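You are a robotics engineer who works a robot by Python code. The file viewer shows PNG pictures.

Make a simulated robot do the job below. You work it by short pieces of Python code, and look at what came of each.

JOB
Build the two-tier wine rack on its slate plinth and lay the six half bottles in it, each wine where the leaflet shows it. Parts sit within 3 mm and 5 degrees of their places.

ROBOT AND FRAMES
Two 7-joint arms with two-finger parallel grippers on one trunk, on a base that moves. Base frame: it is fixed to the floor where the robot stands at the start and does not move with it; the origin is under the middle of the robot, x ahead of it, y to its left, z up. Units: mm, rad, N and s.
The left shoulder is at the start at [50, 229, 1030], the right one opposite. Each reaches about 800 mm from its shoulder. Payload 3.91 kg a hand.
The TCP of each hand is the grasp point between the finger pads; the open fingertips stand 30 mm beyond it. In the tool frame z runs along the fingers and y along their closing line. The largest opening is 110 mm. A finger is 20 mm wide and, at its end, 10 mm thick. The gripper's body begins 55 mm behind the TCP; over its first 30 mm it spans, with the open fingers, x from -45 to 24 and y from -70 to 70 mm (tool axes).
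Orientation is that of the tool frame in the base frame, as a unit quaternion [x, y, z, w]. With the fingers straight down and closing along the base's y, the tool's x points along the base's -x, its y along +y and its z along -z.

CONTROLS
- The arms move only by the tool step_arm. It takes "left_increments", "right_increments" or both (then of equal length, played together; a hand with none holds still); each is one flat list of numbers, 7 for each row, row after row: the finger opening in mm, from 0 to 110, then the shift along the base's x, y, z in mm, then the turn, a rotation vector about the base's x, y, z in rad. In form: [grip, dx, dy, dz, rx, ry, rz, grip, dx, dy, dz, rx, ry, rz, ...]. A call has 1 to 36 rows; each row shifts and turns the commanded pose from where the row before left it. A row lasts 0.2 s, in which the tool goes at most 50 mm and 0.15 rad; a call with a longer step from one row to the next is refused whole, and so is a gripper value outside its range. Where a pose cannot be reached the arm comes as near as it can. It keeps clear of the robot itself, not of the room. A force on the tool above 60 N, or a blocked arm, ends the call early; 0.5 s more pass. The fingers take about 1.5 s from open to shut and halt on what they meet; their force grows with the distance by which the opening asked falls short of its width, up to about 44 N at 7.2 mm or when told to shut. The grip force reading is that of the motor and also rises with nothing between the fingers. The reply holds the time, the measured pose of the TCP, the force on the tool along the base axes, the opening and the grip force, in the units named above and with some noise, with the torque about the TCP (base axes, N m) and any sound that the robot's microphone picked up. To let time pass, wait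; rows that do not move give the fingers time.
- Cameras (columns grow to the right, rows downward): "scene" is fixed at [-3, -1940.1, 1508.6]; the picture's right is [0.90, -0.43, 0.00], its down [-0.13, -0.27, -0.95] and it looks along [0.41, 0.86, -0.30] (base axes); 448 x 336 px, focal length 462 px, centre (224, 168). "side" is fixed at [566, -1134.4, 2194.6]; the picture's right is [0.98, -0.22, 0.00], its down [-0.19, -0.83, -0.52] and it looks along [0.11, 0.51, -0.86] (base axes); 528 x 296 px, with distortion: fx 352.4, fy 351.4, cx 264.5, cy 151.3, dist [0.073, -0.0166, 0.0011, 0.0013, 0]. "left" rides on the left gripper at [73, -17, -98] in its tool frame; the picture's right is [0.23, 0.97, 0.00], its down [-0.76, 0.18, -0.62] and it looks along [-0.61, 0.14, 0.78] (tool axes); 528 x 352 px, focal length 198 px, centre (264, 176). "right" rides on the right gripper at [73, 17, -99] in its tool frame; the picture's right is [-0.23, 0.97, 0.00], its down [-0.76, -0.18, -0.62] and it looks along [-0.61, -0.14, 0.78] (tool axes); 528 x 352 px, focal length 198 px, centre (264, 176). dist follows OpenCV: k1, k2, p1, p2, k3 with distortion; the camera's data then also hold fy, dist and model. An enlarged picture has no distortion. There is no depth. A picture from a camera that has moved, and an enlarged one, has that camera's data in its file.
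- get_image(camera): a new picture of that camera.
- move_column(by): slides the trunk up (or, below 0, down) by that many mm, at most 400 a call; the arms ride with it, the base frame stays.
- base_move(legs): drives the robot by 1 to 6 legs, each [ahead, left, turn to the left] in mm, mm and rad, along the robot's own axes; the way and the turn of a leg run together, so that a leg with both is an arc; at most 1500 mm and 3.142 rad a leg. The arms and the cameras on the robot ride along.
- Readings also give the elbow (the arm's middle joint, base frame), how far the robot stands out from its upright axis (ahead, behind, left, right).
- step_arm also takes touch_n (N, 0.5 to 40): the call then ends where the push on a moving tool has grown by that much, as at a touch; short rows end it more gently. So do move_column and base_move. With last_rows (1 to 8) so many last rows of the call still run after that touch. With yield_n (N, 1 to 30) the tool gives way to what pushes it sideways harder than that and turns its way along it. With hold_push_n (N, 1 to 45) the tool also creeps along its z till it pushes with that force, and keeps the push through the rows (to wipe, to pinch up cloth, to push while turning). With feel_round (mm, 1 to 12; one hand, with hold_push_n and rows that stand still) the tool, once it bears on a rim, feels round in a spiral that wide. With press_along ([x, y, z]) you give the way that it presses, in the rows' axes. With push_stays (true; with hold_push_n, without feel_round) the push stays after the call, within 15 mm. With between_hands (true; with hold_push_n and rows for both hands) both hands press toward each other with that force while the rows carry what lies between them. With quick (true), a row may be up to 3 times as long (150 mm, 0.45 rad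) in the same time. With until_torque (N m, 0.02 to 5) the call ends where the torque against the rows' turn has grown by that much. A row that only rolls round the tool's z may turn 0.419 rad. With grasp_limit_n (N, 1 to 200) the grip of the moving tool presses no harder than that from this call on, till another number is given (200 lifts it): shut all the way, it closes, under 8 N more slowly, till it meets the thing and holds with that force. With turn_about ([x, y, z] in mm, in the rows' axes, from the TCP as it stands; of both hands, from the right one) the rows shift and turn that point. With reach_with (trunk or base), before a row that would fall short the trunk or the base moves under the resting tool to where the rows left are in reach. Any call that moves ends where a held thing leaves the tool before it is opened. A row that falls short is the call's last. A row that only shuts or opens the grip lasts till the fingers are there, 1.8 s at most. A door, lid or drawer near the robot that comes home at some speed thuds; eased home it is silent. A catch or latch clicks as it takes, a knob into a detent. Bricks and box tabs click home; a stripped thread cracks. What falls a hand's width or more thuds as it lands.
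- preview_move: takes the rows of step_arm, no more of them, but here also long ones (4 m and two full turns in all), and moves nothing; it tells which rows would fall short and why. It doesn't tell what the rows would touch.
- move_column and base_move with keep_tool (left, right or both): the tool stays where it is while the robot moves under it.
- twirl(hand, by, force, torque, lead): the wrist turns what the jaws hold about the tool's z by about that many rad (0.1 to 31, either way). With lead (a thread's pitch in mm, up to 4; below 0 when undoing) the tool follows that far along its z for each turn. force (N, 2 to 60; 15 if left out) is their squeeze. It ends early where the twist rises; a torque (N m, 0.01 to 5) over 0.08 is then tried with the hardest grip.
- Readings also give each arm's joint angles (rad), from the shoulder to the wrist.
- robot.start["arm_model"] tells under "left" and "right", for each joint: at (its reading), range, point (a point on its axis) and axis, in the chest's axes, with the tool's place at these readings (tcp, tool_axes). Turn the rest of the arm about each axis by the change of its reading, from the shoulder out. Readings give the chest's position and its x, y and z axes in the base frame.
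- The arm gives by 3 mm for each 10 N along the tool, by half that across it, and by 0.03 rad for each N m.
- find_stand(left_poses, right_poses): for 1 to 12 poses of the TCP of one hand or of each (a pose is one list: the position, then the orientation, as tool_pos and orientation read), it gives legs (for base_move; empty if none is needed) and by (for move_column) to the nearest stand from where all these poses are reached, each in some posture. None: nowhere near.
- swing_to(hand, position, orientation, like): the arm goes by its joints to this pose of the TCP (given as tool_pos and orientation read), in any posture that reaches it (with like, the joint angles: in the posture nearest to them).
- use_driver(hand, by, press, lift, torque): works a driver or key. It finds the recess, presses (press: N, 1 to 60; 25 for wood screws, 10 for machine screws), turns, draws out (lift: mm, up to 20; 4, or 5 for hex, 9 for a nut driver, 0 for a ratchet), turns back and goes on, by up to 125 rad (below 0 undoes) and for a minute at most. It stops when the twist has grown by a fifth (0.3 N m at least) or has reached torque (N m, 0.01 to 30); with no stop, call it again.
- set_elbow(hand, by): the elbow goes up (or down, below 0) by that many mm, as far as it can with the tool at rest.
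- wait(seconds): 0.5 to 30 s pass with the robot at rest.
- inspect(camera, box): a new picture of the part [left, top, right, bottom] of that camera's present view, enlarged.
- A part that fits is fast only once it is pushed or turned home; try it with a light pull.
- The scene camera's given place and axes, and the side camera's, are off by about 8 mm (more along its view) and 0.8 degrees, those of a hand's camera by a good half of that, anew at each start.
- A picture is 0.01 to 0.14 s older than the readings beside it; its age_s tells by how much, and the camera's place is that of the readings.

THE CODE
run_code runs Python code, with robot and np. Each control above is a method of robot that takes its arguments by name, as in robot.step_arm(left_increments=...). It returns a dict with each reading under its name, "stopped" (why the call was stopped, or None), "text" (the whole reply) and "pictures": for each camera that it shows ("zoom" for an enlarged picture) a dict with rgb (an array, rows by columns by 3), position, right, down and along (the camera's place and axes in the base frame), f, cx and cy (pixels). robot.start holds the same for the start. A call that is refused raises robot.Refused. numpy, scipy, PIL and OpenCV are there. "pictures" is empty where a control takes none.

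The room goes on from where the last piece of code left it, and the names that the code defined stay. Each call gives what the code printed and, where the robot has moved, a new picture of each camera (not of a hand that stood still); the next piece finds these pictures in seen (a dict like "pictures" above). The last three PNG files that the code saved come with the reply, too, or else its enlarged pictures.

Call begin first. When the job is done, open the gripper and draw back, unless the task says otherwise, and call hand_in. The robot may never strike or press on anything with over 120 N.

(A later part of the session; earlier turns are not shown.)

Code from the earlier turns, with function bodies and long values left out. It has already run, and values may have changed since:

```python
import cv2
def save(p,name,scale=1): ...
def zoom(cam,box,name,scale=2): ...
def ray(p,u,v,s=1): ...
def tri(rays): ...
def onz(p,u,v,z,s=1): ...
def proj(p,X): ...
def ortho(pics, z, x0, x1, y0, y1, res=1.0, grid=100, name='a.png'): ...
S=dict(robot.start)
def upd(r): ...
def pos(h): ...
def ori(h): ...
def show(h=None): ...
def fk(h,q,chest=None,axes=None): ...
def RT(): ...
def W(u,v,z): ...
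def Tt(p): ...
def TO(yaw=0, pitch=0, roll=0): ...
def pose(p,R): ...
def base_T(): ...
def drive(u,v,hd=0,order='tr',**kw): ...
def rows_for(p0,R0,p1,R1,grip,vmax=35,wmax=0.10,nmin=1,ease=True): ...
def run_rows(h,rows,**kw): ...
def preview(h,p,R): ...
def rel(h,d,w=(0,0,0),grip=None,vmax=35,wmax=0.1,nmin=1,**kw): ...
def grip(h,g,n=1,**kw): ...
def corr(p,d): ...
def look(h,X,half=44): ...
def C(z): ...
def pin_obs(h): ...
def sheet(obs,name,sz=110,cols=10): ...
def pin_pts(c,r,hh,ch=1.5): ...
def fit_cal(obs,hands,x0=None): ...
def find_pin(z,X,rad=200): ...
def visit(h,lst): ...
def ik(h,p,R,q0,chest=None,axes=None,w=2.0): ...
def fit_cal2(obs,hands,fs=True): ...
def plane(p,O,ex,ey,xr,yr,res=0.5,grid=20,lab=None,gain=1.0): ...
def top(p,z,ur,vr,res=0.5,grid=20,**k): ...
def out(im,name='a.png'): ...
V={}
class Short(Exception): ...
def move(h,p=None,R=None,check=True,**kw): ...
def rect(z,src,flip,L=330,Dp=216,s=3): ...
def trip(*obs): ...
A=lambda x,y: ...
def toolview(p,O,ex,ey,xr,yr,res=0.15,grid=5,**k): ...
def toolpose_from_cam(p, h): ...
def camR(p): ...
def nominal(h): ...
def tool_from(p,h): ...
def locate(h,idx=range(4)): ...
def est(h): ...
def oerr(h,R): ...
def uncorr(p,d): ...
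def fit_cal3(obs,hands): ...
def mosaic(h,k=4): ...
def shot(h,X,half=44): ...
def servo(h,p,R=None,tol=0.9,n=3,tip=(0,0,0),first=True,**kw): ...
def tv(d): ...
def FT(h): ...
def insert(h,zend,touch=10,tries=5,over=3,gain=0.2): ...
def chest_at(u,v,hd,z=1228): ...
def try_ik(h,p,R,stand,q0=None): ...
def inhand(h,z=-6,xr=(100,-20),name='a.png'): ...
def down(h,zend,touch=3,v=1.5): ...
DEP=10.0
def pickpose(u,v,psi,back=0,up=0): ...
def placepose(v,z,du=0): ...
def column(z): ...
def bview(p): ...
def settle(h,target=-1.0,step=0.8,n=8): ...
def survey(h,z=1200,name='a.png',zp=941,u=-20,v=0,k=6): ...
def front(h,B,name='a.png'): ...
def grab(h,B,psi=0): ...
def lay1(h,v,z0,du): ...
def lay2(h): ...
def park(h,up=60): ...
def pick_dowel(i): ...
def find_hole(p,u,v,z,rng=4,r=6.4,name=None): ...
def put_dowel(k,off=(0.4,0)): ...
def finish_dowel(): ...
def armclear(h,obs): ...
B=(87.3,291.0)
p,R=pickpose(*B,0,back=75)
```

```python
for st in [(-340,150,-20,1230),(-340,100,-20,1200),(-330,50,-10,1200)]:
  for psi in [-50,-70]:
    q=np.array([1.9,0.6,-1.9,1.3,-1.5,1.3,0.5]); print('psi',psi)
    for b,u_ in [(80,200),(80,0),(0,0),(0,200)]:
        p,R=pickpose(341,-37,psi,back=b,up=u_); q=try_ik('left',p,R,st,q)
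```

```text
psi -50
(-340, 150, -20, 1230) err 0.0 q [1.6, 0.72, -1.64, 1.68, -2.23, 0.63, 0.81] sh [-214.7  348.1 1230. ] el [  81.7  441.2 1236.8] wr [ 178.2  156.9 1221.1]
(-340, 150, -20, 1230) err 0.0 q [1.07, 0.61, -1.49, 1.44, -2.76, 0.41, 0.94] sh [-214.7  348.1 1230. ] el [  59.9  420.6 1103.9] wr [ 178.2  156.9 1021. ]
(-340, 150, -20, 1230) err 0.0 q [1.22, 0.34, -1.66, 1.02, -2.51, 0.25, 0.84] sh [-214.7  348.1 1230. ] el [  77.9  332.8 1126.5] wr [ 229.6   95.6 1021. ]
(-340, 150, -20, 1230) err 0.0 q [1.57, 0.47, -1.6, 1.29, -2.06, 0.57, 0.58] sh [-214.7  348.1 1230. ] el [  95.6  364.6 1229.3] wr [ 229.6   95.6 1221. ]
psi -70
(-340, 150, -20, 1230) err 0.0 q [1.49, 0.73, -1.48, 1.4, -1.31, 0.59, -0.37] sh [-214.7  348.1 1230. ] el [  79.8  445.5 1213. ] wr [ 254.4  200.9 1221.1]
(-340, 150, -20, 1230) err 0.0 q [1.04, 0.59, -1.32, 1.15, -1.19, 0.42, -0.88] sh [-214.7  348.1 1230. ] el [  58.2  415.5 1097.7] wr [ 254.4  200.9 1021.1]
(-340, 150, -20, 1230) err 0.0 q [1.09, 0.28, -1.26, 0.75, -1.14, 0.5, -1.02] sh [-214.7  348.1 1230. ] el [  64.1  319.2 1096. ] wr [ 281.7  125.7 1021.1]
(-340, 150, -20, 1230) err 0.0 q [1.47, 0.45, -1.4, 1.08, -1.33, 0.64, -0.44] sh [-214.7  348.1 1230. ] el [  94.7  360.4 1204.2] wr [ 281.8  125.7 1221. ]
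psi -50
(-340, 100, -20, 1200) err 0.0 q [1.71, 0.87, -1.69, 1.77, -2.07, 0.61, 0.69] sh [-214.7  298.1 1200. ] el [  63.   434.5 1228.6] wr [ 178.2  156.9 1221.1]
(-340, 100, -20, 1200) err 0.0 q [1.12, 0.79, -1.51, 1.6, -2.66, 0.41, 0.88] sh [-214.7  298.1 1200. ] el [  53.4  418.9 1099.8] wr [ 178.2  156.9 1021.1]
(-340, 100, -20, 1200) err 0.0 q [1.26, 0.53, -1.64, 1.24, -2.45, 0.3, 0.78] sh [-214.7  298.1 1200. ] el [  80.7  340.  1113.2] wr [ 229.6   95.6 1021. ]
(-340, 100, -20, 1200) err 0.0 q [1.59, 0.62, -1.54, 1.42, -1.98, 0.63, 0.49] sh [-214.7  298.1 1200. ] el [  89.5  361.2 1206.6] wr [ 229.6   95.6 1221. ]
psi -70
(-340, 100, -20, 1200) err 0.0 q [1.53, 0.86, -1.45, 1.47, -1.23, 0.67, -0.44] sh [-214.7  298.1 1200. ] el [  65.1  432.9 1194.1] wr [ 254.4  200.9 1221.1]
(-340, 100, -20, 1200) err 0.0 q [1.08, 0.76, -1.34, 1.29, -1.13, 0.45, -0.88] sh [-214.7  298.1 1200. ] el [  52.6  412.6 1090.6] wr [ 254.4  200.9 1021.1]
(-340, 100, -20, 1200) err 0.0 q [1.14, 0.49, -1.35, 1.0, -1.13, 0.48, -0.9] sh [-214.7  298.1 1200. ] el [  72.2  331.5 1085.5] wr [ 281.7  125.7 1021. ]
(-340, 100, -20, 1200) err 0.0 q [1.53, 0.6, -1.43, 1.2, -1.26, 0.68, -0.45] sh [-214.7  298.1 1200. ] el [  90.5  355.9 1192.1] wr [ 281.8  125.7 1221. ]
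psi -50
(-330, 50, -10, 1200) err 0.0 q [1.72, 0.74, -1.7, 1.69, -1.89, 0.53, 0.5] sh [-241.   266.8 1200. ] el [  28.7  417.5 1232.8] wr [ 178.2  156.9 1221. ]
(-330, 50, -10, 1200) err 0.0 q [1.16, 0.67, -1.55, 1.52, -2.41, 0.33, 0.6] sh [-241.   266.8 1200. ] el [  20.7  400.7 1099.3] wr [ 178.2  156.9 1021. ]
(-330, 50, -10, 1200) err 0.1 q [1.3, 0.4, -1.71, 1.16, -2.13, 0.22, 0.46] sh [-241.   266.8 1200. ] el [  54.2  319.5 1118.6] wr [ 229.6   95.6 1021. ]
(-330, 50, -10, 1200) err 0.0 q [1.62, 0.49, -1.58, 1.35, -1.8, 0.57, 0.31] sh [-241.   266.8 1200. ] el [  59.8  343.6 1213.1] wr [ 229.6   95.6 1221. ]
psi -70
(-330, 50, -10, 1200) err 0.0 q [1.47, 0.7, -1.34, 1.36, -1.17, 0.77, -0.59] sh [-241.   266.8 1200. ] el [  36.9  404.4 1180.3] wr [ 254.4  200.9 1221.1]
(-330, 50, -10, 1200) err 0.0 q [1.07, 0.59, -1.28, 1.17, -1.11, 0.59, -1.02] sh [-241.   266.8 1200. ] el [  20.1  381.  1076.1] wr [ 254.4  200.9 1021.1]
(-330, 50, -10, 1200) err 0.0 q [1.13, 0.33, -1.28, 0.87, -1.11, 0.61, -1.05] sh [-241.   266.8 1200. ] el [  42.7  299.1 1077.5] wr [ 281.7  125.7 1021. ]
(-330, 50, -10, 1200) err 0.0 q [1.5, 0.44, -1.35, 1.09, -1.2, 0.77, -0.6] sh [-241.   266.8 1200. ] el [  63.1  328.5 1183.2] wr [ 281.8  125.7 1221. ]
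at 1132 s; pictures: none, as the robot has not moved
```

```python
move('left',W(20,100,1260),TO(-10,25),grip=56)
drive(-345,-30,0)
move('left',W(290,-15,1190),TO(-10,15)); upd(robot.wait(seconds=0.6)); show('left')
V['t']=mosaic('left',4); print(Tt(V['t']['position']))
out(top(V['t'],1060,(230,400),(-170,60),0.25,10),'a.png')
out(top(V['t'],841,(250,420),(-120,300),0.35,10),'b.png')
V['ro']=V['t']
```

```text
off by [-0.   3.4 -0.2] 0.76 deg
base [-345.5  -27.6   -0.2] None
  off by [ 1.9  0.3 -2.4] 0.31 deg
left p [ 983.  -249.5 1188. ] x [-0.964, 0.054, -0.26] z [0.259, -0.019, -0.966] F [0.2, 0.0, 0.7] M [0.0, 0.01, 0.01] open 56.4 gf 0.0 
   q [1.792, 0.019, -1.606, 0.747, -1.536, 1.487, -2.576] elb [679.6, -85.7, 1325.7]
t 1138.7 base [351.4, -335.1, 0.112] chest [353.2, -341.2, 1258.5] out [665.0, 295.0, 295.0, 599.0] stopped None
[ 183.2  -14.3 1267.7]
at 1139 s; pictures: scene, right, left, side, a.png, b.png
```

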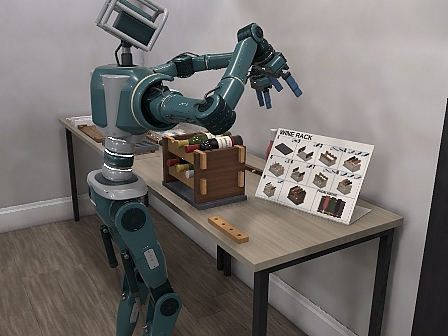

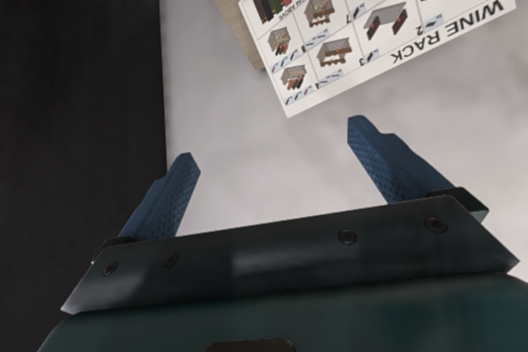

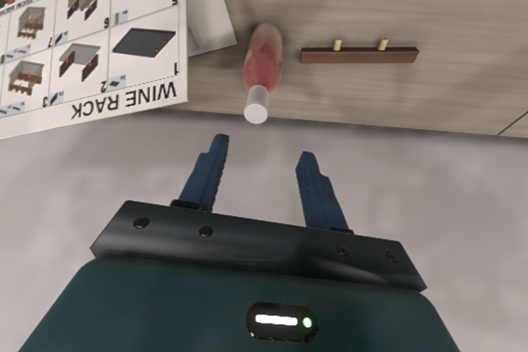

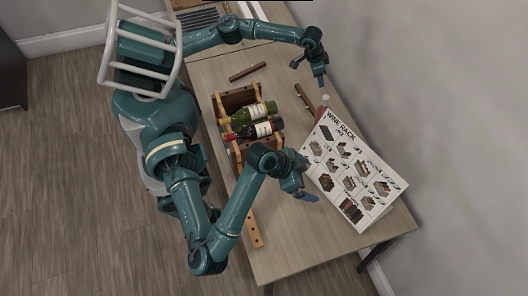

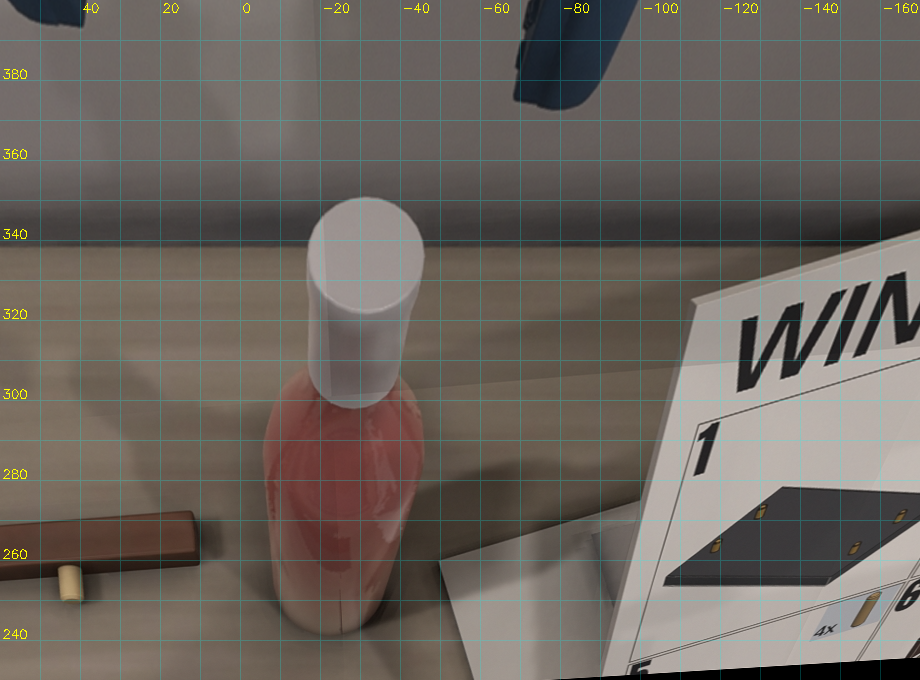

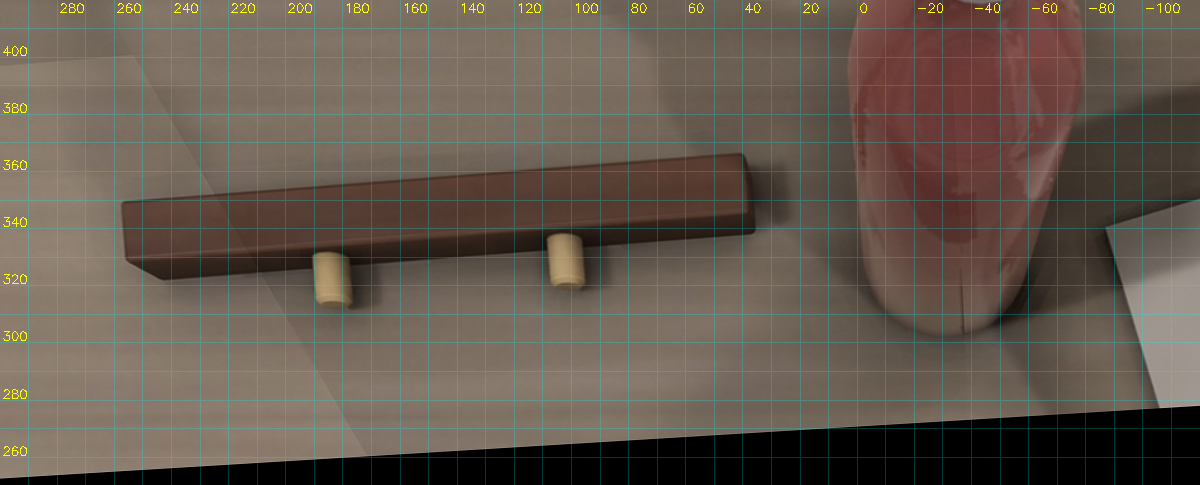

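```python
R=TO(0,25); ax=W(337,-31.5,1040); p=ax-R.apply([0,0,12])
grip('left',46)
servo('left',p+[0,0,60],R,vmax=20,touch_n=4)
servo('left',p,R,vmax=10,touch_n=3); show('left')
save(look('scene',ax,40),'b.png',2)
```

```text
off by [-1.4  1.4  3.5] 0.27 deg
servo left [ 332.2  -31.3 1110.8] tip err [ 0.3  0.2 -0. ] rot err mrad [-0.   3.2 -3. ]
servo left [ 331.7  -30.9 1051.4] tip err [-0.2  0.6  0.6] rot err mrad [-0.5  2.6 -3. ]
left p [1023.9 -260.  1051.2] x [-0.902, -0.102, -0.421] z [0.418, 0.047, -0.907] F [-0.3, 1.0, -0.8] M [0.01, 0.02, -0.05] open 45.3 gf 0.1 
   q [1.571, -0.066, -1.751, 0.665, -1.742, 1.145, -2.33] elb [689.0, -115.9, 1256.5]
t 1150.5 base [351.4, -335.1, 0.112] chest [353.2, -341.2, 1258.5] out [696.0, 295.0, 295.0, 599.0] stopped None
at 1150 s; pictures: scene, left, side, b.png
```

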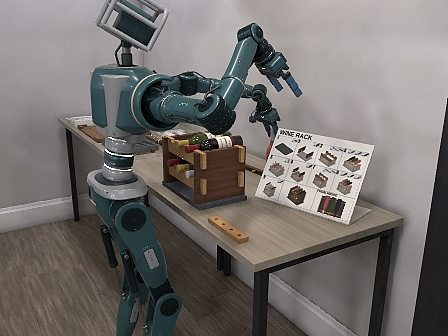

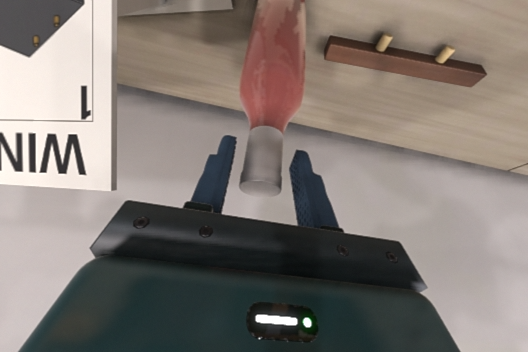

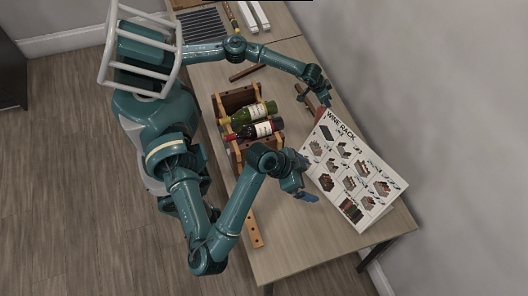

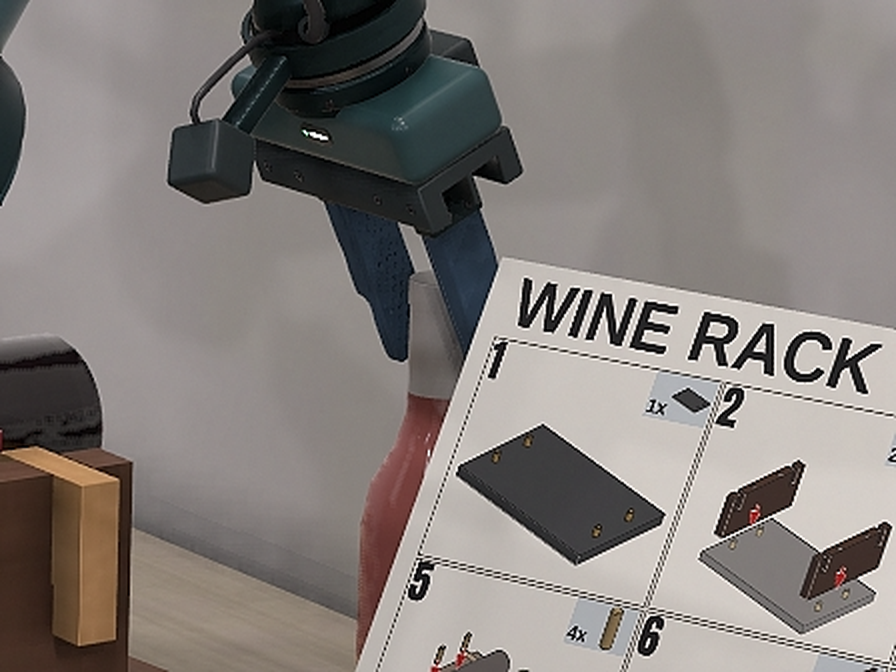

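```python
grip('left',32); grip('left',0); upd(robot.wait(seconds=0.5)); print(Tt(est('left')[0]),FT('left'),S['left_opening'])
z0=est('left')[0][2]
rel('left',[0,0,15],vmax=5); upd(robot.wait(seconds=0.8)); print(FT('left'))
if FT('left')[0][2]>-4.5: raise Short('not lifted')
R=TO(0,25)
rel('left',[0,0,35],vmax=10)
move('left',W(315,150,z0+50),R,vmax=18); move('left',W(280,300,z0+50),R,vmax=18); show('left')
save(look('side',pos('left')-[0,0,100],60),'b.png',2)
```

```text
[ 330.4  -31.4 1051.4] (array([ 0.4, -1. , -0.6]), [-0.09, -0.01, -0.03]) 27.9
(array([ 0.4, -1.4, -7.1]), [-0.02, 0.05, -0.02])
left p [ 935.5   59.1 1101.6] x [-0.9, -0.104, -0.422] z [0.42, 0.048, -0.906] F [-0.2, 0.4, -7.0] M [-0.01, 0.05, -0.01] open 27.9 gf 43.9 
   q [1.724, 0.864, -1.765, 1.347, -1.672, 1.134, -2.613] elb [567.4, 138.2, 1288.2]
t 1160.7 base [351.4, -335.1, 0.112] chest [353.5, -339.3, 1258.3] out [643.0, 295.0, 517.0, 599.0] stopped None
at 1161 s; pictures: scene, left, side, b.png
```

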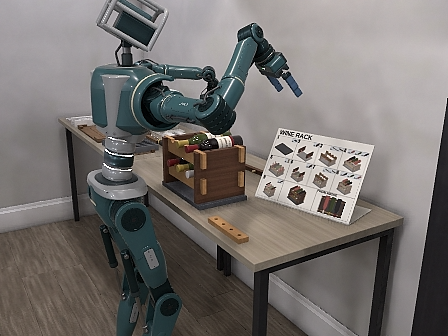

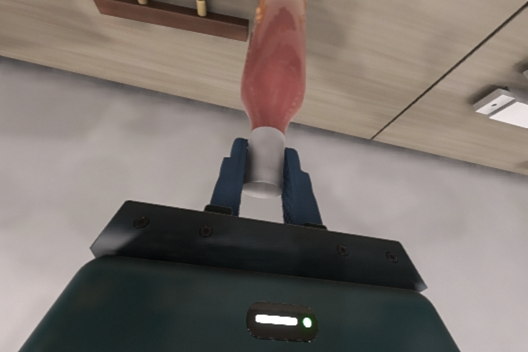

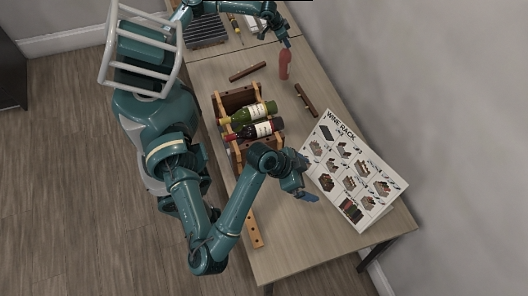

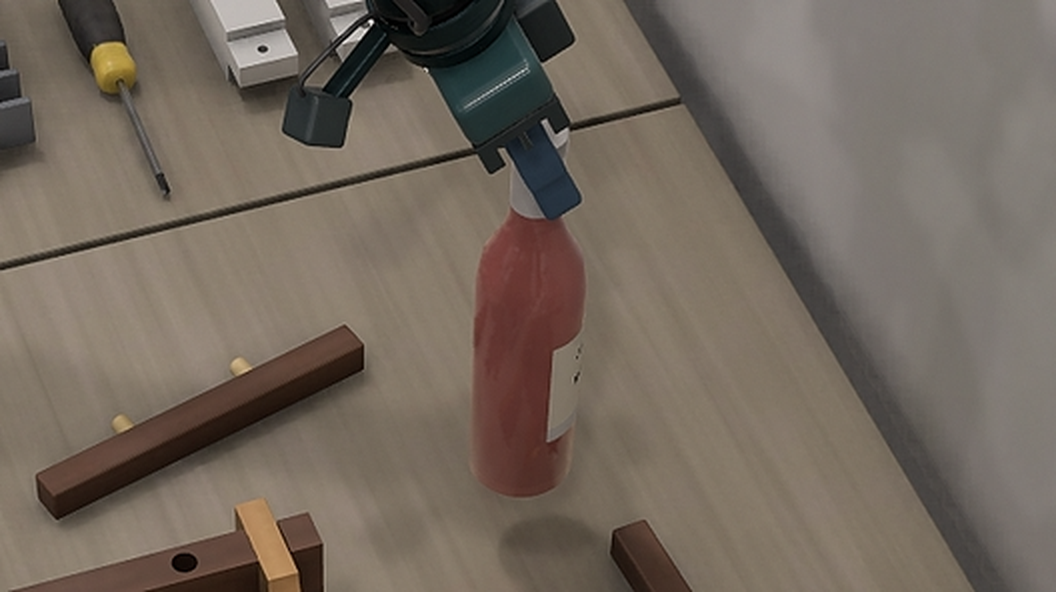

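```python
drive(-470,-10,0)
R=TO(0,25)
servo('left',W(82,292,z0+25),R,vmax=15)
down('left',z0+4,touch=4,v=4)
DEP_=DEP
settle('left',n=12)
grip('left',46); upd(robot.wait(seconds=1.0)); print(FT('left'))
rel('left',[0,0,40],vmax=8); rel('left',[0,0,110],vmax=30)
move('left',W(60,300,1215),TO(90,0),grip=82); move('left',W(30,290,1200),TO(180,0)); upd(robot.wait(seconds=0.6))
V['t']=mosaic('left',4); out(top(V['t'],1060,(40,130),(240,345),0.15,10),'a.png'); print(Tt(V['t']['position']))
out(top(V['t'],841,(10,160),(350,480),0.2,10),'b.png')
```

```text
base [-466.2  -14.9   -0.1] None
servo left [  81.7  291.6 1075.2] tip err [-0.3 -0.4 -1.2] rot err mrad [-0.5  0.2  2.8]
 at [  82.9  290.4 1055.6] F (array([ 0.4,  0.1, -6.8]), [0.0, 0.02, -0.04]) (array([ 0.2, -0.1, -6.5]), [-0.01, 0.03, -0.05])
   [  87.1  290.5 1046.6] [-0.8  1.1 -7.4] [-0.01, 0.03, 0.04]
   [  86.6  291.3 1045.8] [-0.1 -0.3 -6.7] [0.05, 0.07, -0.02]
   [  86.5  291.8 1045.8] [ 1.2 -1.1 -6.7] [0.02, 0.06, 0.02]
   [  85.6  292.  1044.1] [ 0.1  0.6 -6.3] [-0.0, 0.05, 0.0]
   [  86.3  292.6 1044.7] [-1.   0.2 -7.1] [-0.03, 0.02, 0.02]
   [  85.6  292.6 1042.8] [ 0.4 -0.2 -7.2] [0.02, 0.05, -0.01]
   [  85.6  291.5 1042.8] [-0.5 -0.3 -6.3] [0.01, 0.06, 0.02]
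   [  86.1  291.2 1042.6] [-0.1  0.3 -6.3] [0.07, 0.03, -0.04]
   [  86.   292.2 1042.2] [ 0.7  0.7 -2.7] [0.1, -0.06, 0.0]
   [  85.8  292.3 1042.7] [ 0.4 -0.2 -2.6] [0.06, -0.02, -0.02]
   [  85.2  291.  1042. ] [-0.6  1.4  1.4] [0.15, -0.02, -0.02]
(array([ 0.3,  0.1, -0.3]), [-0.01, -0.01, 0.01])
[ 113.3  306.8 1304.2]
at 1196 s; pictures: scene, right, left, side, a.png, b.png
```

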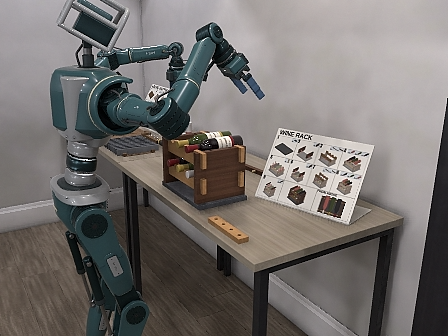

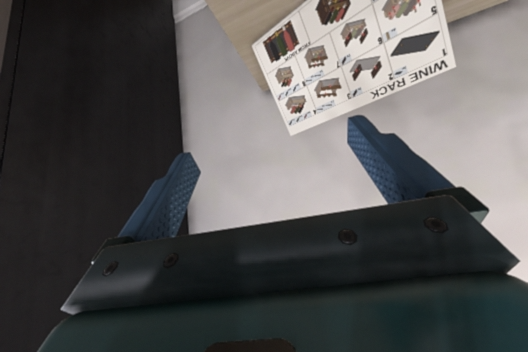

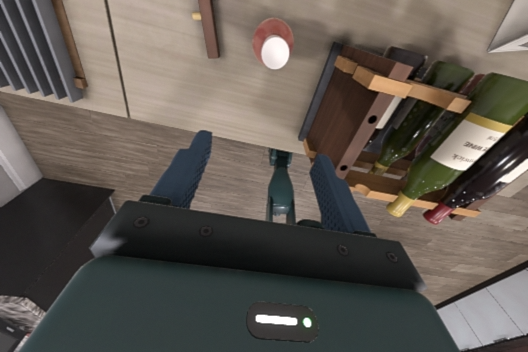

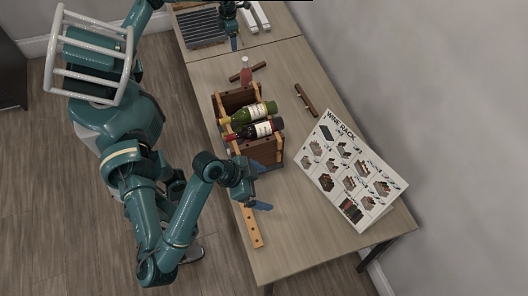

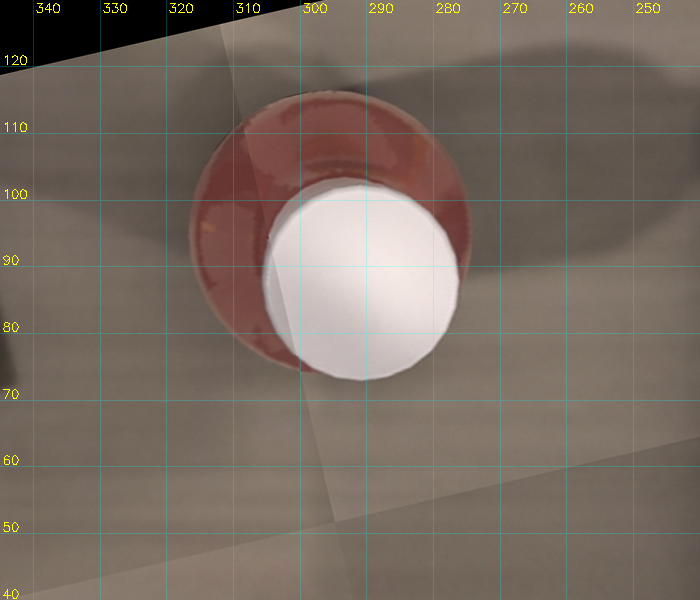

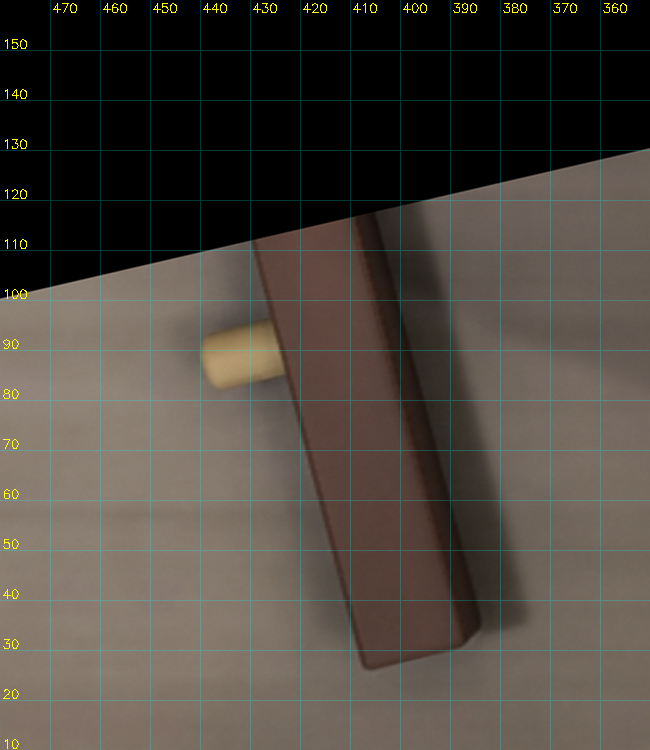

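```python
B=(87.6,290.8)
move('left',W(-40,300,1230),TO(180,0))
drive(-575,23,0); print(Tt(pos('left')),Tt(pos('right')))
move('left',W(-120,B[1],1235),TO(0,20,180))
column(1040); print(Tt(pos('left')),Tt(pos('right')))
p,R=pickpose(*B,0,back=130,up=60); move('left',p,R)
p,R=pickpose(*B,0,back=110,up=15); move('left',p,R,vmax=20)
p,R=pickpose(*B,0,back=75); servo('left',p,R,vmax=20); show('left')
V['t']=front('left',B)
```

```text
base [-579.4   26.8   -0.2] None
[-148.5  336.9 1227.8] [-201.9 -408.2 1319.9]
  off by [ 1.6 -0.5  3.5] 0.36 deg
chest 1043.0 None
[-119.5  289.5 1021.8] [-201.7 -408.4 1102.5]
servo left [  4.1 290.3 926. ] tip err [ 0.2 -0.5  0. ] rot err mrad [-0.6  4.5 -0.5]
left p [662.   20.5 926.8] x [0.501, 0.057, 0.863] z [0.858, 0.097, -0.504] F [0.4, 0.2, -0.3] M [-0.01, 0.01, 0.04] open 82.1 gf 0.1 
   q [1.724, 1.058, -1.834, 1.967, -2.567, 0.92, 1.34] elb [274.6, 200.2, 1067.5]
t 1211.4 base [112.3, -307.8, 0.111] chest [114.0, -313.2, 1046.3] out [613.0, 295.0, 557.0, 599.0] stopped None
cam [ -44.6  309.1 1049.9]
at 1211 s; pictures: scene, right, left, side, a.png
```

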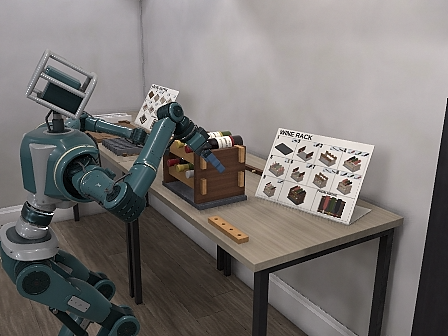

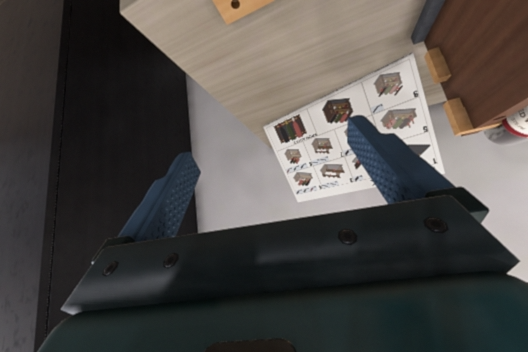

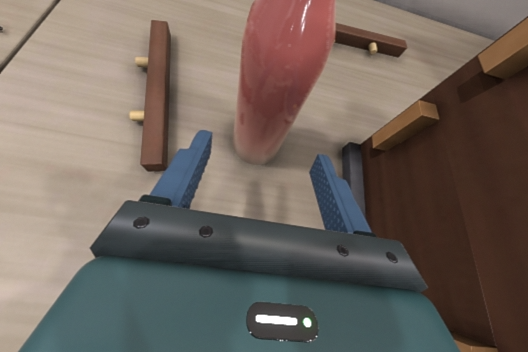

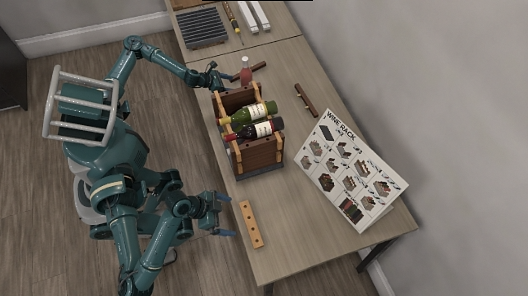

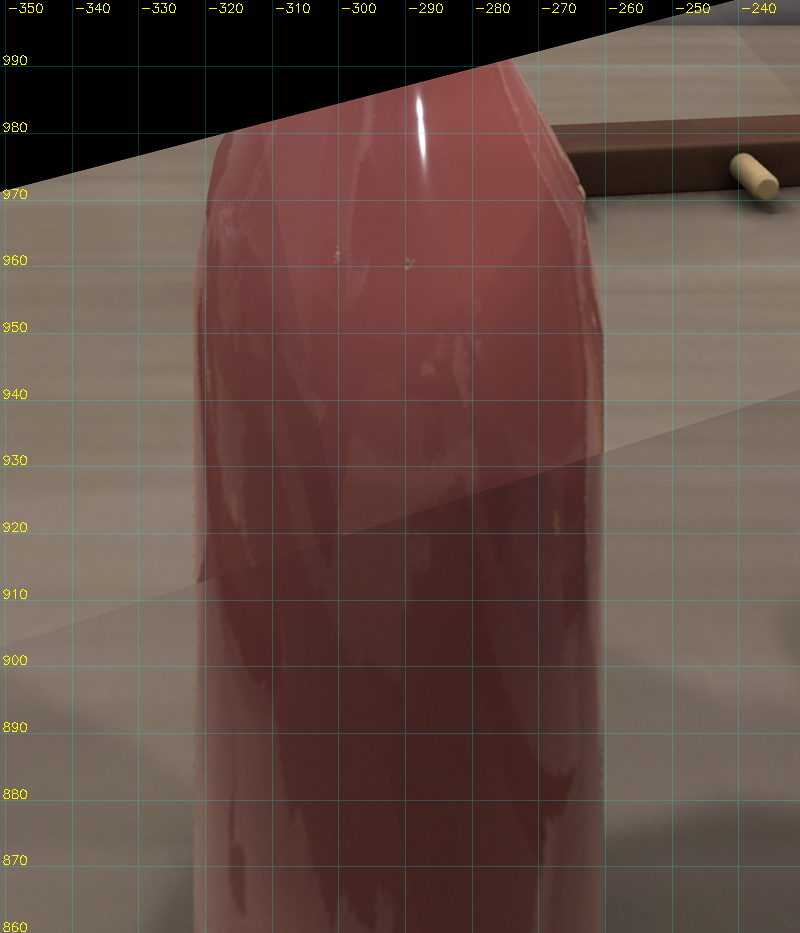

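```python
dh=grab('left',(87.8,291.6))
V['g9']=mosaic('left',4)
rel('left',tv([-30,20,50]),vmax=20)
column(1260); print(Tt(pos('left')))
move('left',W(-70,330,1250),TO(0,20,180),vmax=25,wmax=0.08)
move('left',W(-70,310,1250),TO(0,15,-90)); move('left',W(-70,200,1230),TO(0,30,0)); show('left')
V['g10']=mosaic('left',4); out(np.vstack([bview(V['g9']),bview(V['g10'])]),'a.png')
```

```text
servo left [ 80.2 290.8 926.2] tip err [ 1.1 -0.8  0.2] rot err mrad [ 1.9 -6.7  0.7]
axis point [ 89.6 290.6 921.2] (array([-0.4,  0.6,  0.1]), [-0.02, 0.0, 0.02]) 59.7 44.0
(array([ 0.4, -0.1, -6.4]), [0.03, 0.08, 0.02])
chest 1259.7 None
[  47.2  312.4 1216.1]
  off by [0.9 2.2 2.6] 0.06 deg
  off by [ 0.3 -1.9 -2.6] 0.39 deg
left p [ 599.   -77.2 1230.2] x [-0.862, -0.098, -0.497] z [0.494, 0.059, -0.867] F [-0.1, 0.0, -7.7] M [-0.01, 0.1, 0.01] open 59.7 gf 44.1 
   q [2.026, 0.787, -1.703, 1.885, -1.672, 1.417, -2.035] elb [324.8, 151.3, 1359.1]
t 1237.4 base [112.3, -307.8, 0.111] chest [113.3, -311.7, 1261.3] out [533.0, 295.0, 498.0, 599.0] stopped None
at 1237 s; pictures: scene, right, left, side, a.png
```

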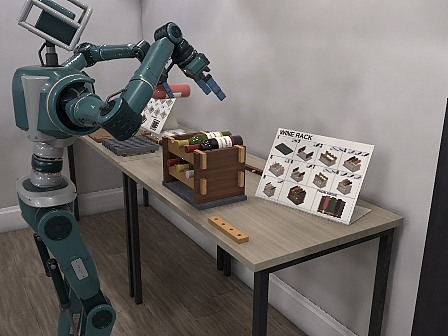

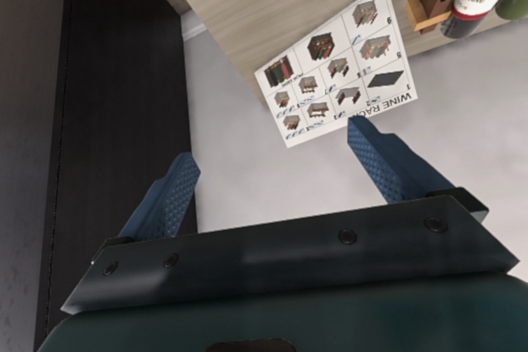

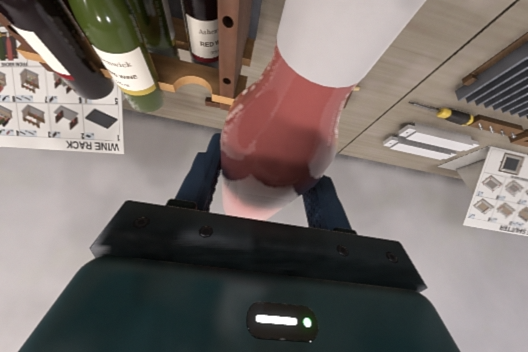

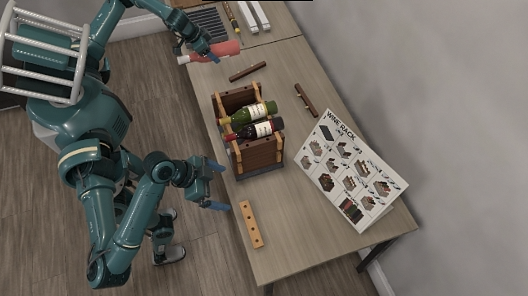

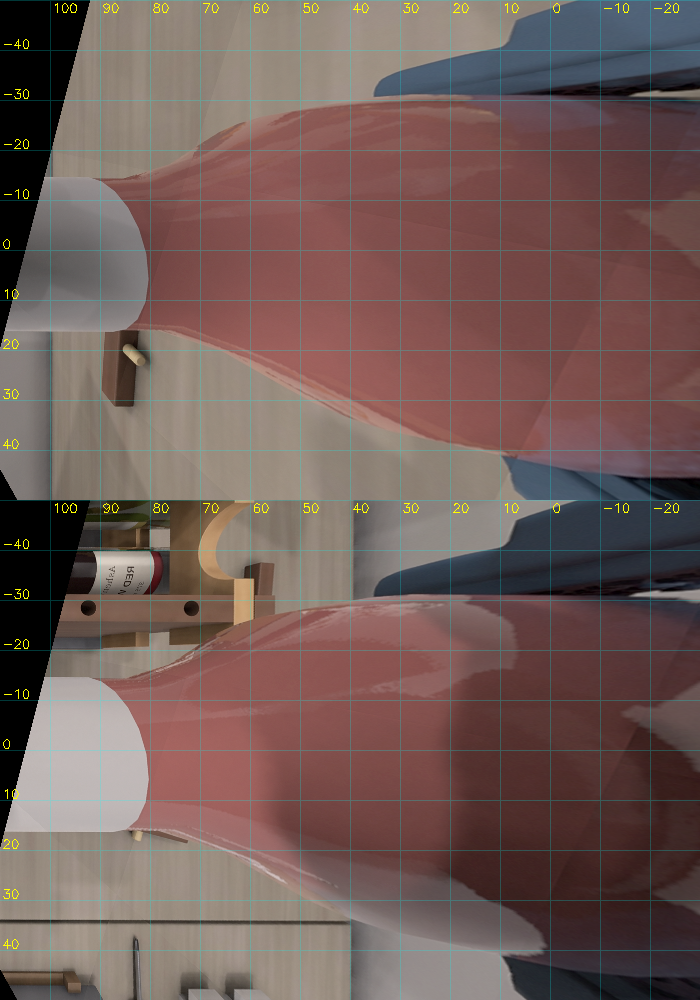

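```python
drive(-530,-60,0)
lay1('left',84.5+0.6,1041,-1.2)
lay2('left')
V['t']=survey('left',1260,u=-42,v=15,zp=1041)
```

```text
base [-527.7  -67.3   -0.4] None
servo left [  19.    85.8 1094.5] tip err [-0.   0.7 -0.1] rot err mrad [ 1.1  3.1 -0.1]
 at [  19.9   85.4 1066.2] F (array([-0.6, -0.2, -6.8]), [-0.02, 0.08, 0.0]) (array([ 0.6,  0.3, -7.4]), [0.05, 0.08, -0.02])
servo left [  19.1   85.3 1066.6] tip err [0.1 0.2 1. ] rot err mrad [-3.8  3.4  0.4]
 at [  19.5   86.5 1054.3] F (array([-0.9,  0.4, -6.4]), [-0.02, 0.1, -0.03]) (array([-0.6, -0.4, -6.5]), [-0.01, 0.08, 0.01])
   [  24.5   86.5 1045.7] [-0.6 -0.3 -6.5] [-0.0, 0.13, 0.0]
   [  23.5   86.2 1043.6] [ 0.8  0.9 -5.8] [-0.01, 0.09, 0.0]
   [  24.3   86.1 1044.1] [ 0.4 -0.1 -5.8] [-0.01, 0.11, -0.01]
   [  25.    85.7 1042.2] [-0.5  0.5 -4.3] [0.0, -0.05, -0.05]
   [  24.7   85.7 1042.1] [ 1.3  1.1 -3.5] [0.0, -0.05, -0.06]
   [  24.6   85.3 1042.4] [1.4 1.8 0.6] [0.04, -0.01, -0.09]
64.6 (array([-0.1,  0.4, -0.3]), [0.01, 0.03, -0.04])
(array([-0.8, -0. , -0.2]), [0.03, 0.01, -0.01])
cam [-113.4   -2.7 1369.8]
at 1268 s; pictures: scene, right, left, side, a.png
```

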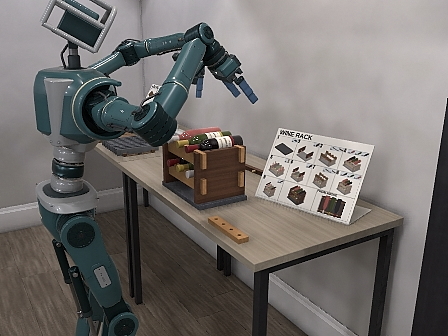

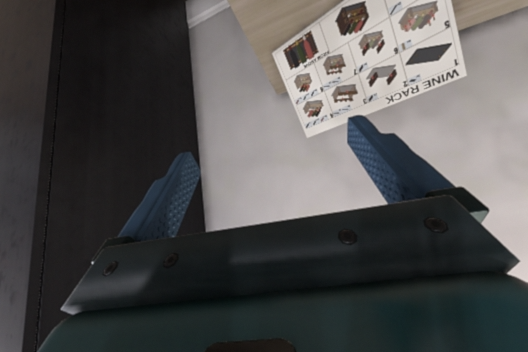

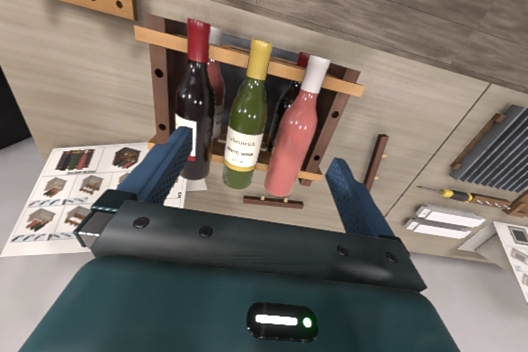

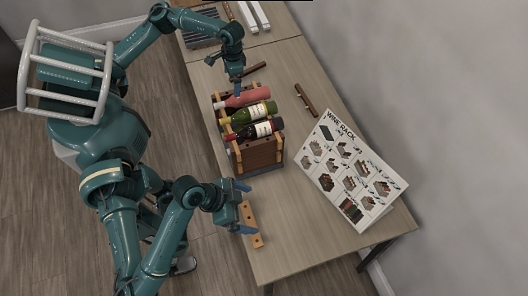

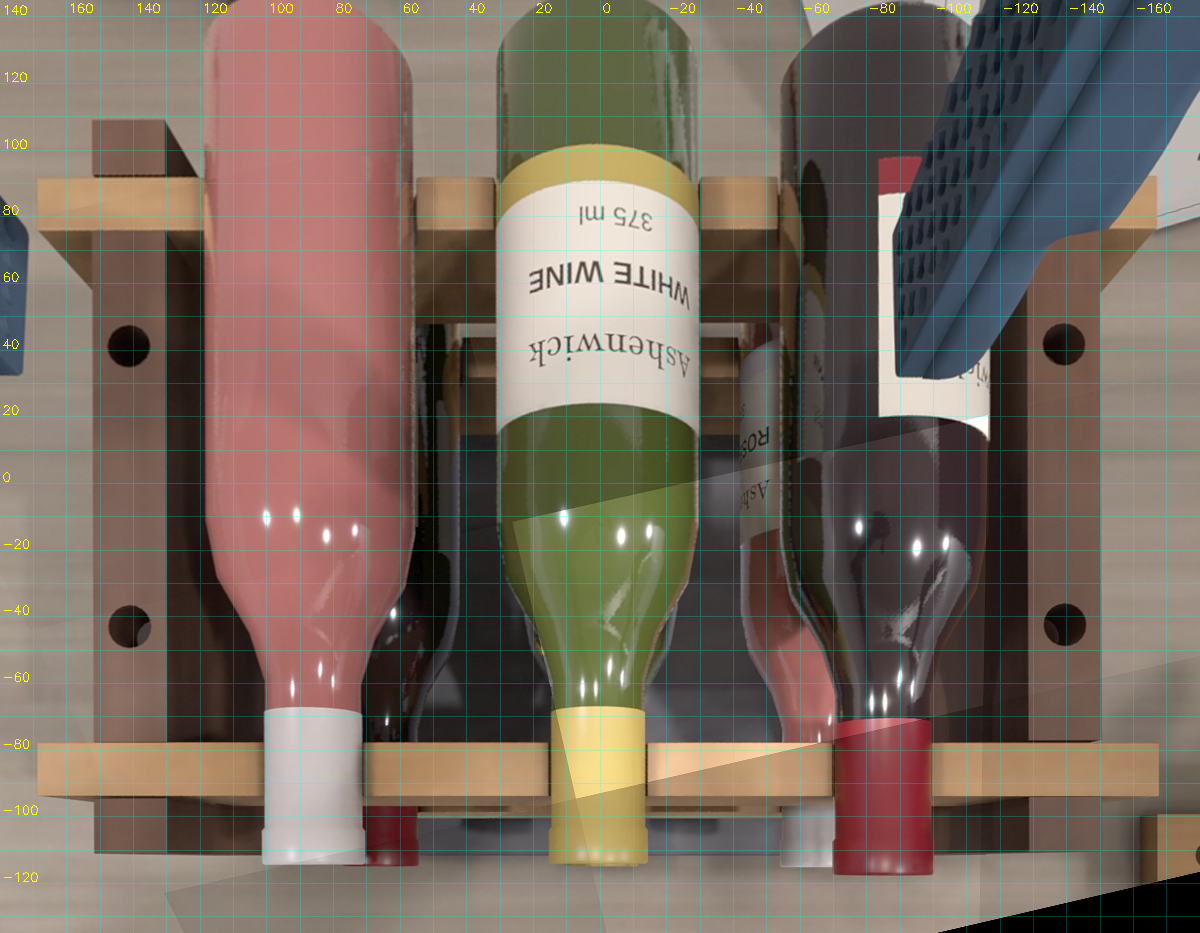

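```python
def capshot(v): return look('scene',W(-100,v,1041),30)
def capshift(z0_,z1_,v):
    # shift of the capsule's free end along u, from the fixed camera
    g0=z0_['rgb'].astype(np.float32); g1=z1_['rgb'].astype(np.float32)
    c=CAPPX[v]; x,y=int(c[0]),int(c[1]); T=g0[y-18:y+18,x-6:x+22]; A=g1[y-26:y+26,x-18:x+34]
    T=cv2.resize(T,None,fx=4,fy=4,interpolation=cv2.INTER_CUBIC); A=cv2.resize(A,None,fx=4,fy=4,interpolation=cv2.INTER_CUBIC)
    m=cv2.matchTemplate(A,T,cv2.TM_CCOEFF_NORMED); i,j=np.unravel_index(m.argmax(),m.shape)
    d=np.array([j/4-12,i/4-8]); J=np.stack([proj(z0_,W(-114,v,1041))[0]-proj(z0_,W(-115,v,1041))[0],proj(z0_,W(-115,v,1042))[0]-proj(z0_,W(-115,v,1041))[0]],1)
    return np.linalg.solve(J,d).round(2),round(float(m.max()),2)
CS={v:capshot(v) for v in [-84,0,85]}
out(np.hstack([CS[v]['rgb'] for v in CS]),'a.png')
for v in CS: print(v,proj(CS[v],W(-115,v,1041)))
```

```text
-84 [[199.1 169.3]]
0 [[199.7 170.1]]
85 [[197.5 173.1]]
at 1268 s; pictures: a.png
```

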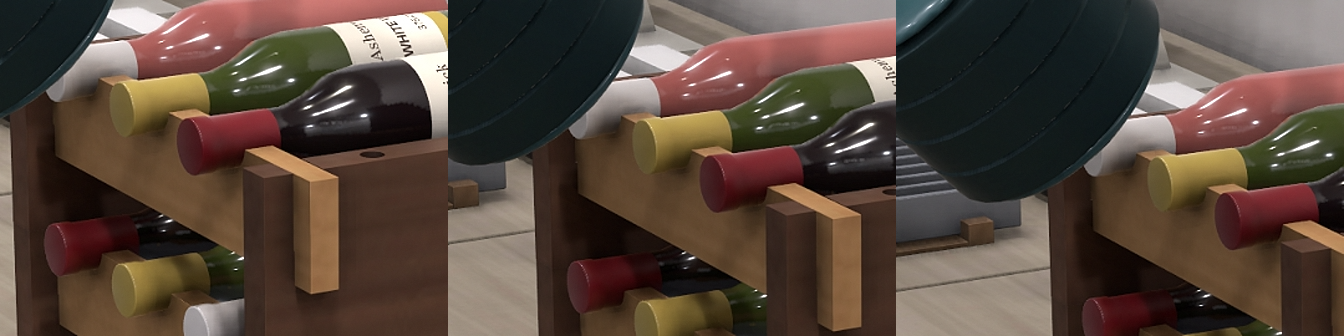

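```python
CAPPX={-84:(177,142),0:(185,143),85:(266,133)}
def trim(key,v,du_want,op=64.5):
    h='left'; ref=CS[key]
    p,R=placepose(v,1042.5+110,-1); move(h,p,R,grip=op)
    p,R=placepose(v,1042.5+50,-1); servo(h,p,R,tol=0.7,vmax=20)
    p,R=placepose(v,1042.5+25,-1); servo(h,p,R,tol=0.7,vmax=6,touch_n=3)
    p,R=placepose(v,1042.5,-1)
    if down(h,p[2],touch=3,v=3): raise Short('touched')
    grip(h,0); upd(robot.wait(seconds=0.5)); print('gripped',S[h+'_opening'],FT(h),capshift(ref,capshot(key),key))
    rel(h,[0,0,3.5],vmax=1.5); upd(robot.wait(seconds=0.5)); print('lifted',FT(h))
    for i in range(4):
        d,sc=capshift(ref,capshot(key),key); print('  shift',d,sc)
        e=du_want-d[0]
        if abs(e)<0.35 or sc<0.8: break
        rel(h,tv([float(np.clip(e*0.85,-2,2)),0,0])); upd(robot.wait(seconds=0.5))
    lay2(h); print('final',capshift(ref,capshot(key),key))
trim(-84,-83.9,1.9)
```

```text
servo left [  17.9  -84.3 1099.8] tip err [-1.3 -0.4 -1.3] rot err mrad [ 2.9  3.2 -5.4]
servo left [  18.7  -84.4 1076.3] tip err [-0.5 -0.5  0.1] rot err mrad [ 3.7  4.  -3.7]
 at [  18.7  -84.9 1049.9] F (array([ 0.2, -0. ,  0.5]), [0.02, 0.01, 0.0]) (array([-0.1, -0.1,  0.4]), [-0.0, -0.01, 0.01])
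gripped 59.3 (array([ 0.5,  1.7, -0.4]), [0.07, 0.05, -0.05]) (array([ 0.3, -0.2]), 0.96)
lifted (array([ 0.8, -0.9, -6.6]), [-0.01, 0.06, -0.02])
  shift [0.9 2.2] 0.96
  shift [2.  2.1] 0.95
   [  26.3  -83.7 1044.2] [ 0.6  0.3 -6.8] [0.01, 0.07, 0.01]
   [  25.9  -84.7 1042.9] [ 0.1 -0.4 -7. ] [0.02, 0.1, 0.0]
   [  26.7  -84.7 1042.1] [-0.4  1.1 -6.8] [-0.0, 0.05, 0.0]
   [  27.4  -84.3 1042. ] [ 0.5  0.  -4.6] [0.01, -0.08, -0.03]
   [  26.   -84.9 1042. ] [ 0.4 -0.2 -2.2] [-0.05, -0.17, 0.06]
   [  25.5  -85.2 1041.9] [ 2.2  1.1 -0.2] [-0.05, 0.02, 0.0]
64.3 (array([-0.3,  0.3, -0.1]), [0.01, -0.01, -0.01])
(array([ 0.4, -0. ,  0.2]), [0.03, 0.02, 0.01])
final (array([2. , 0.1]), 0.96)
at 1298 s; pictures: scene, left, side, 3489_zoom.png, 3493_zoom.png, 3516_zoom.png
```

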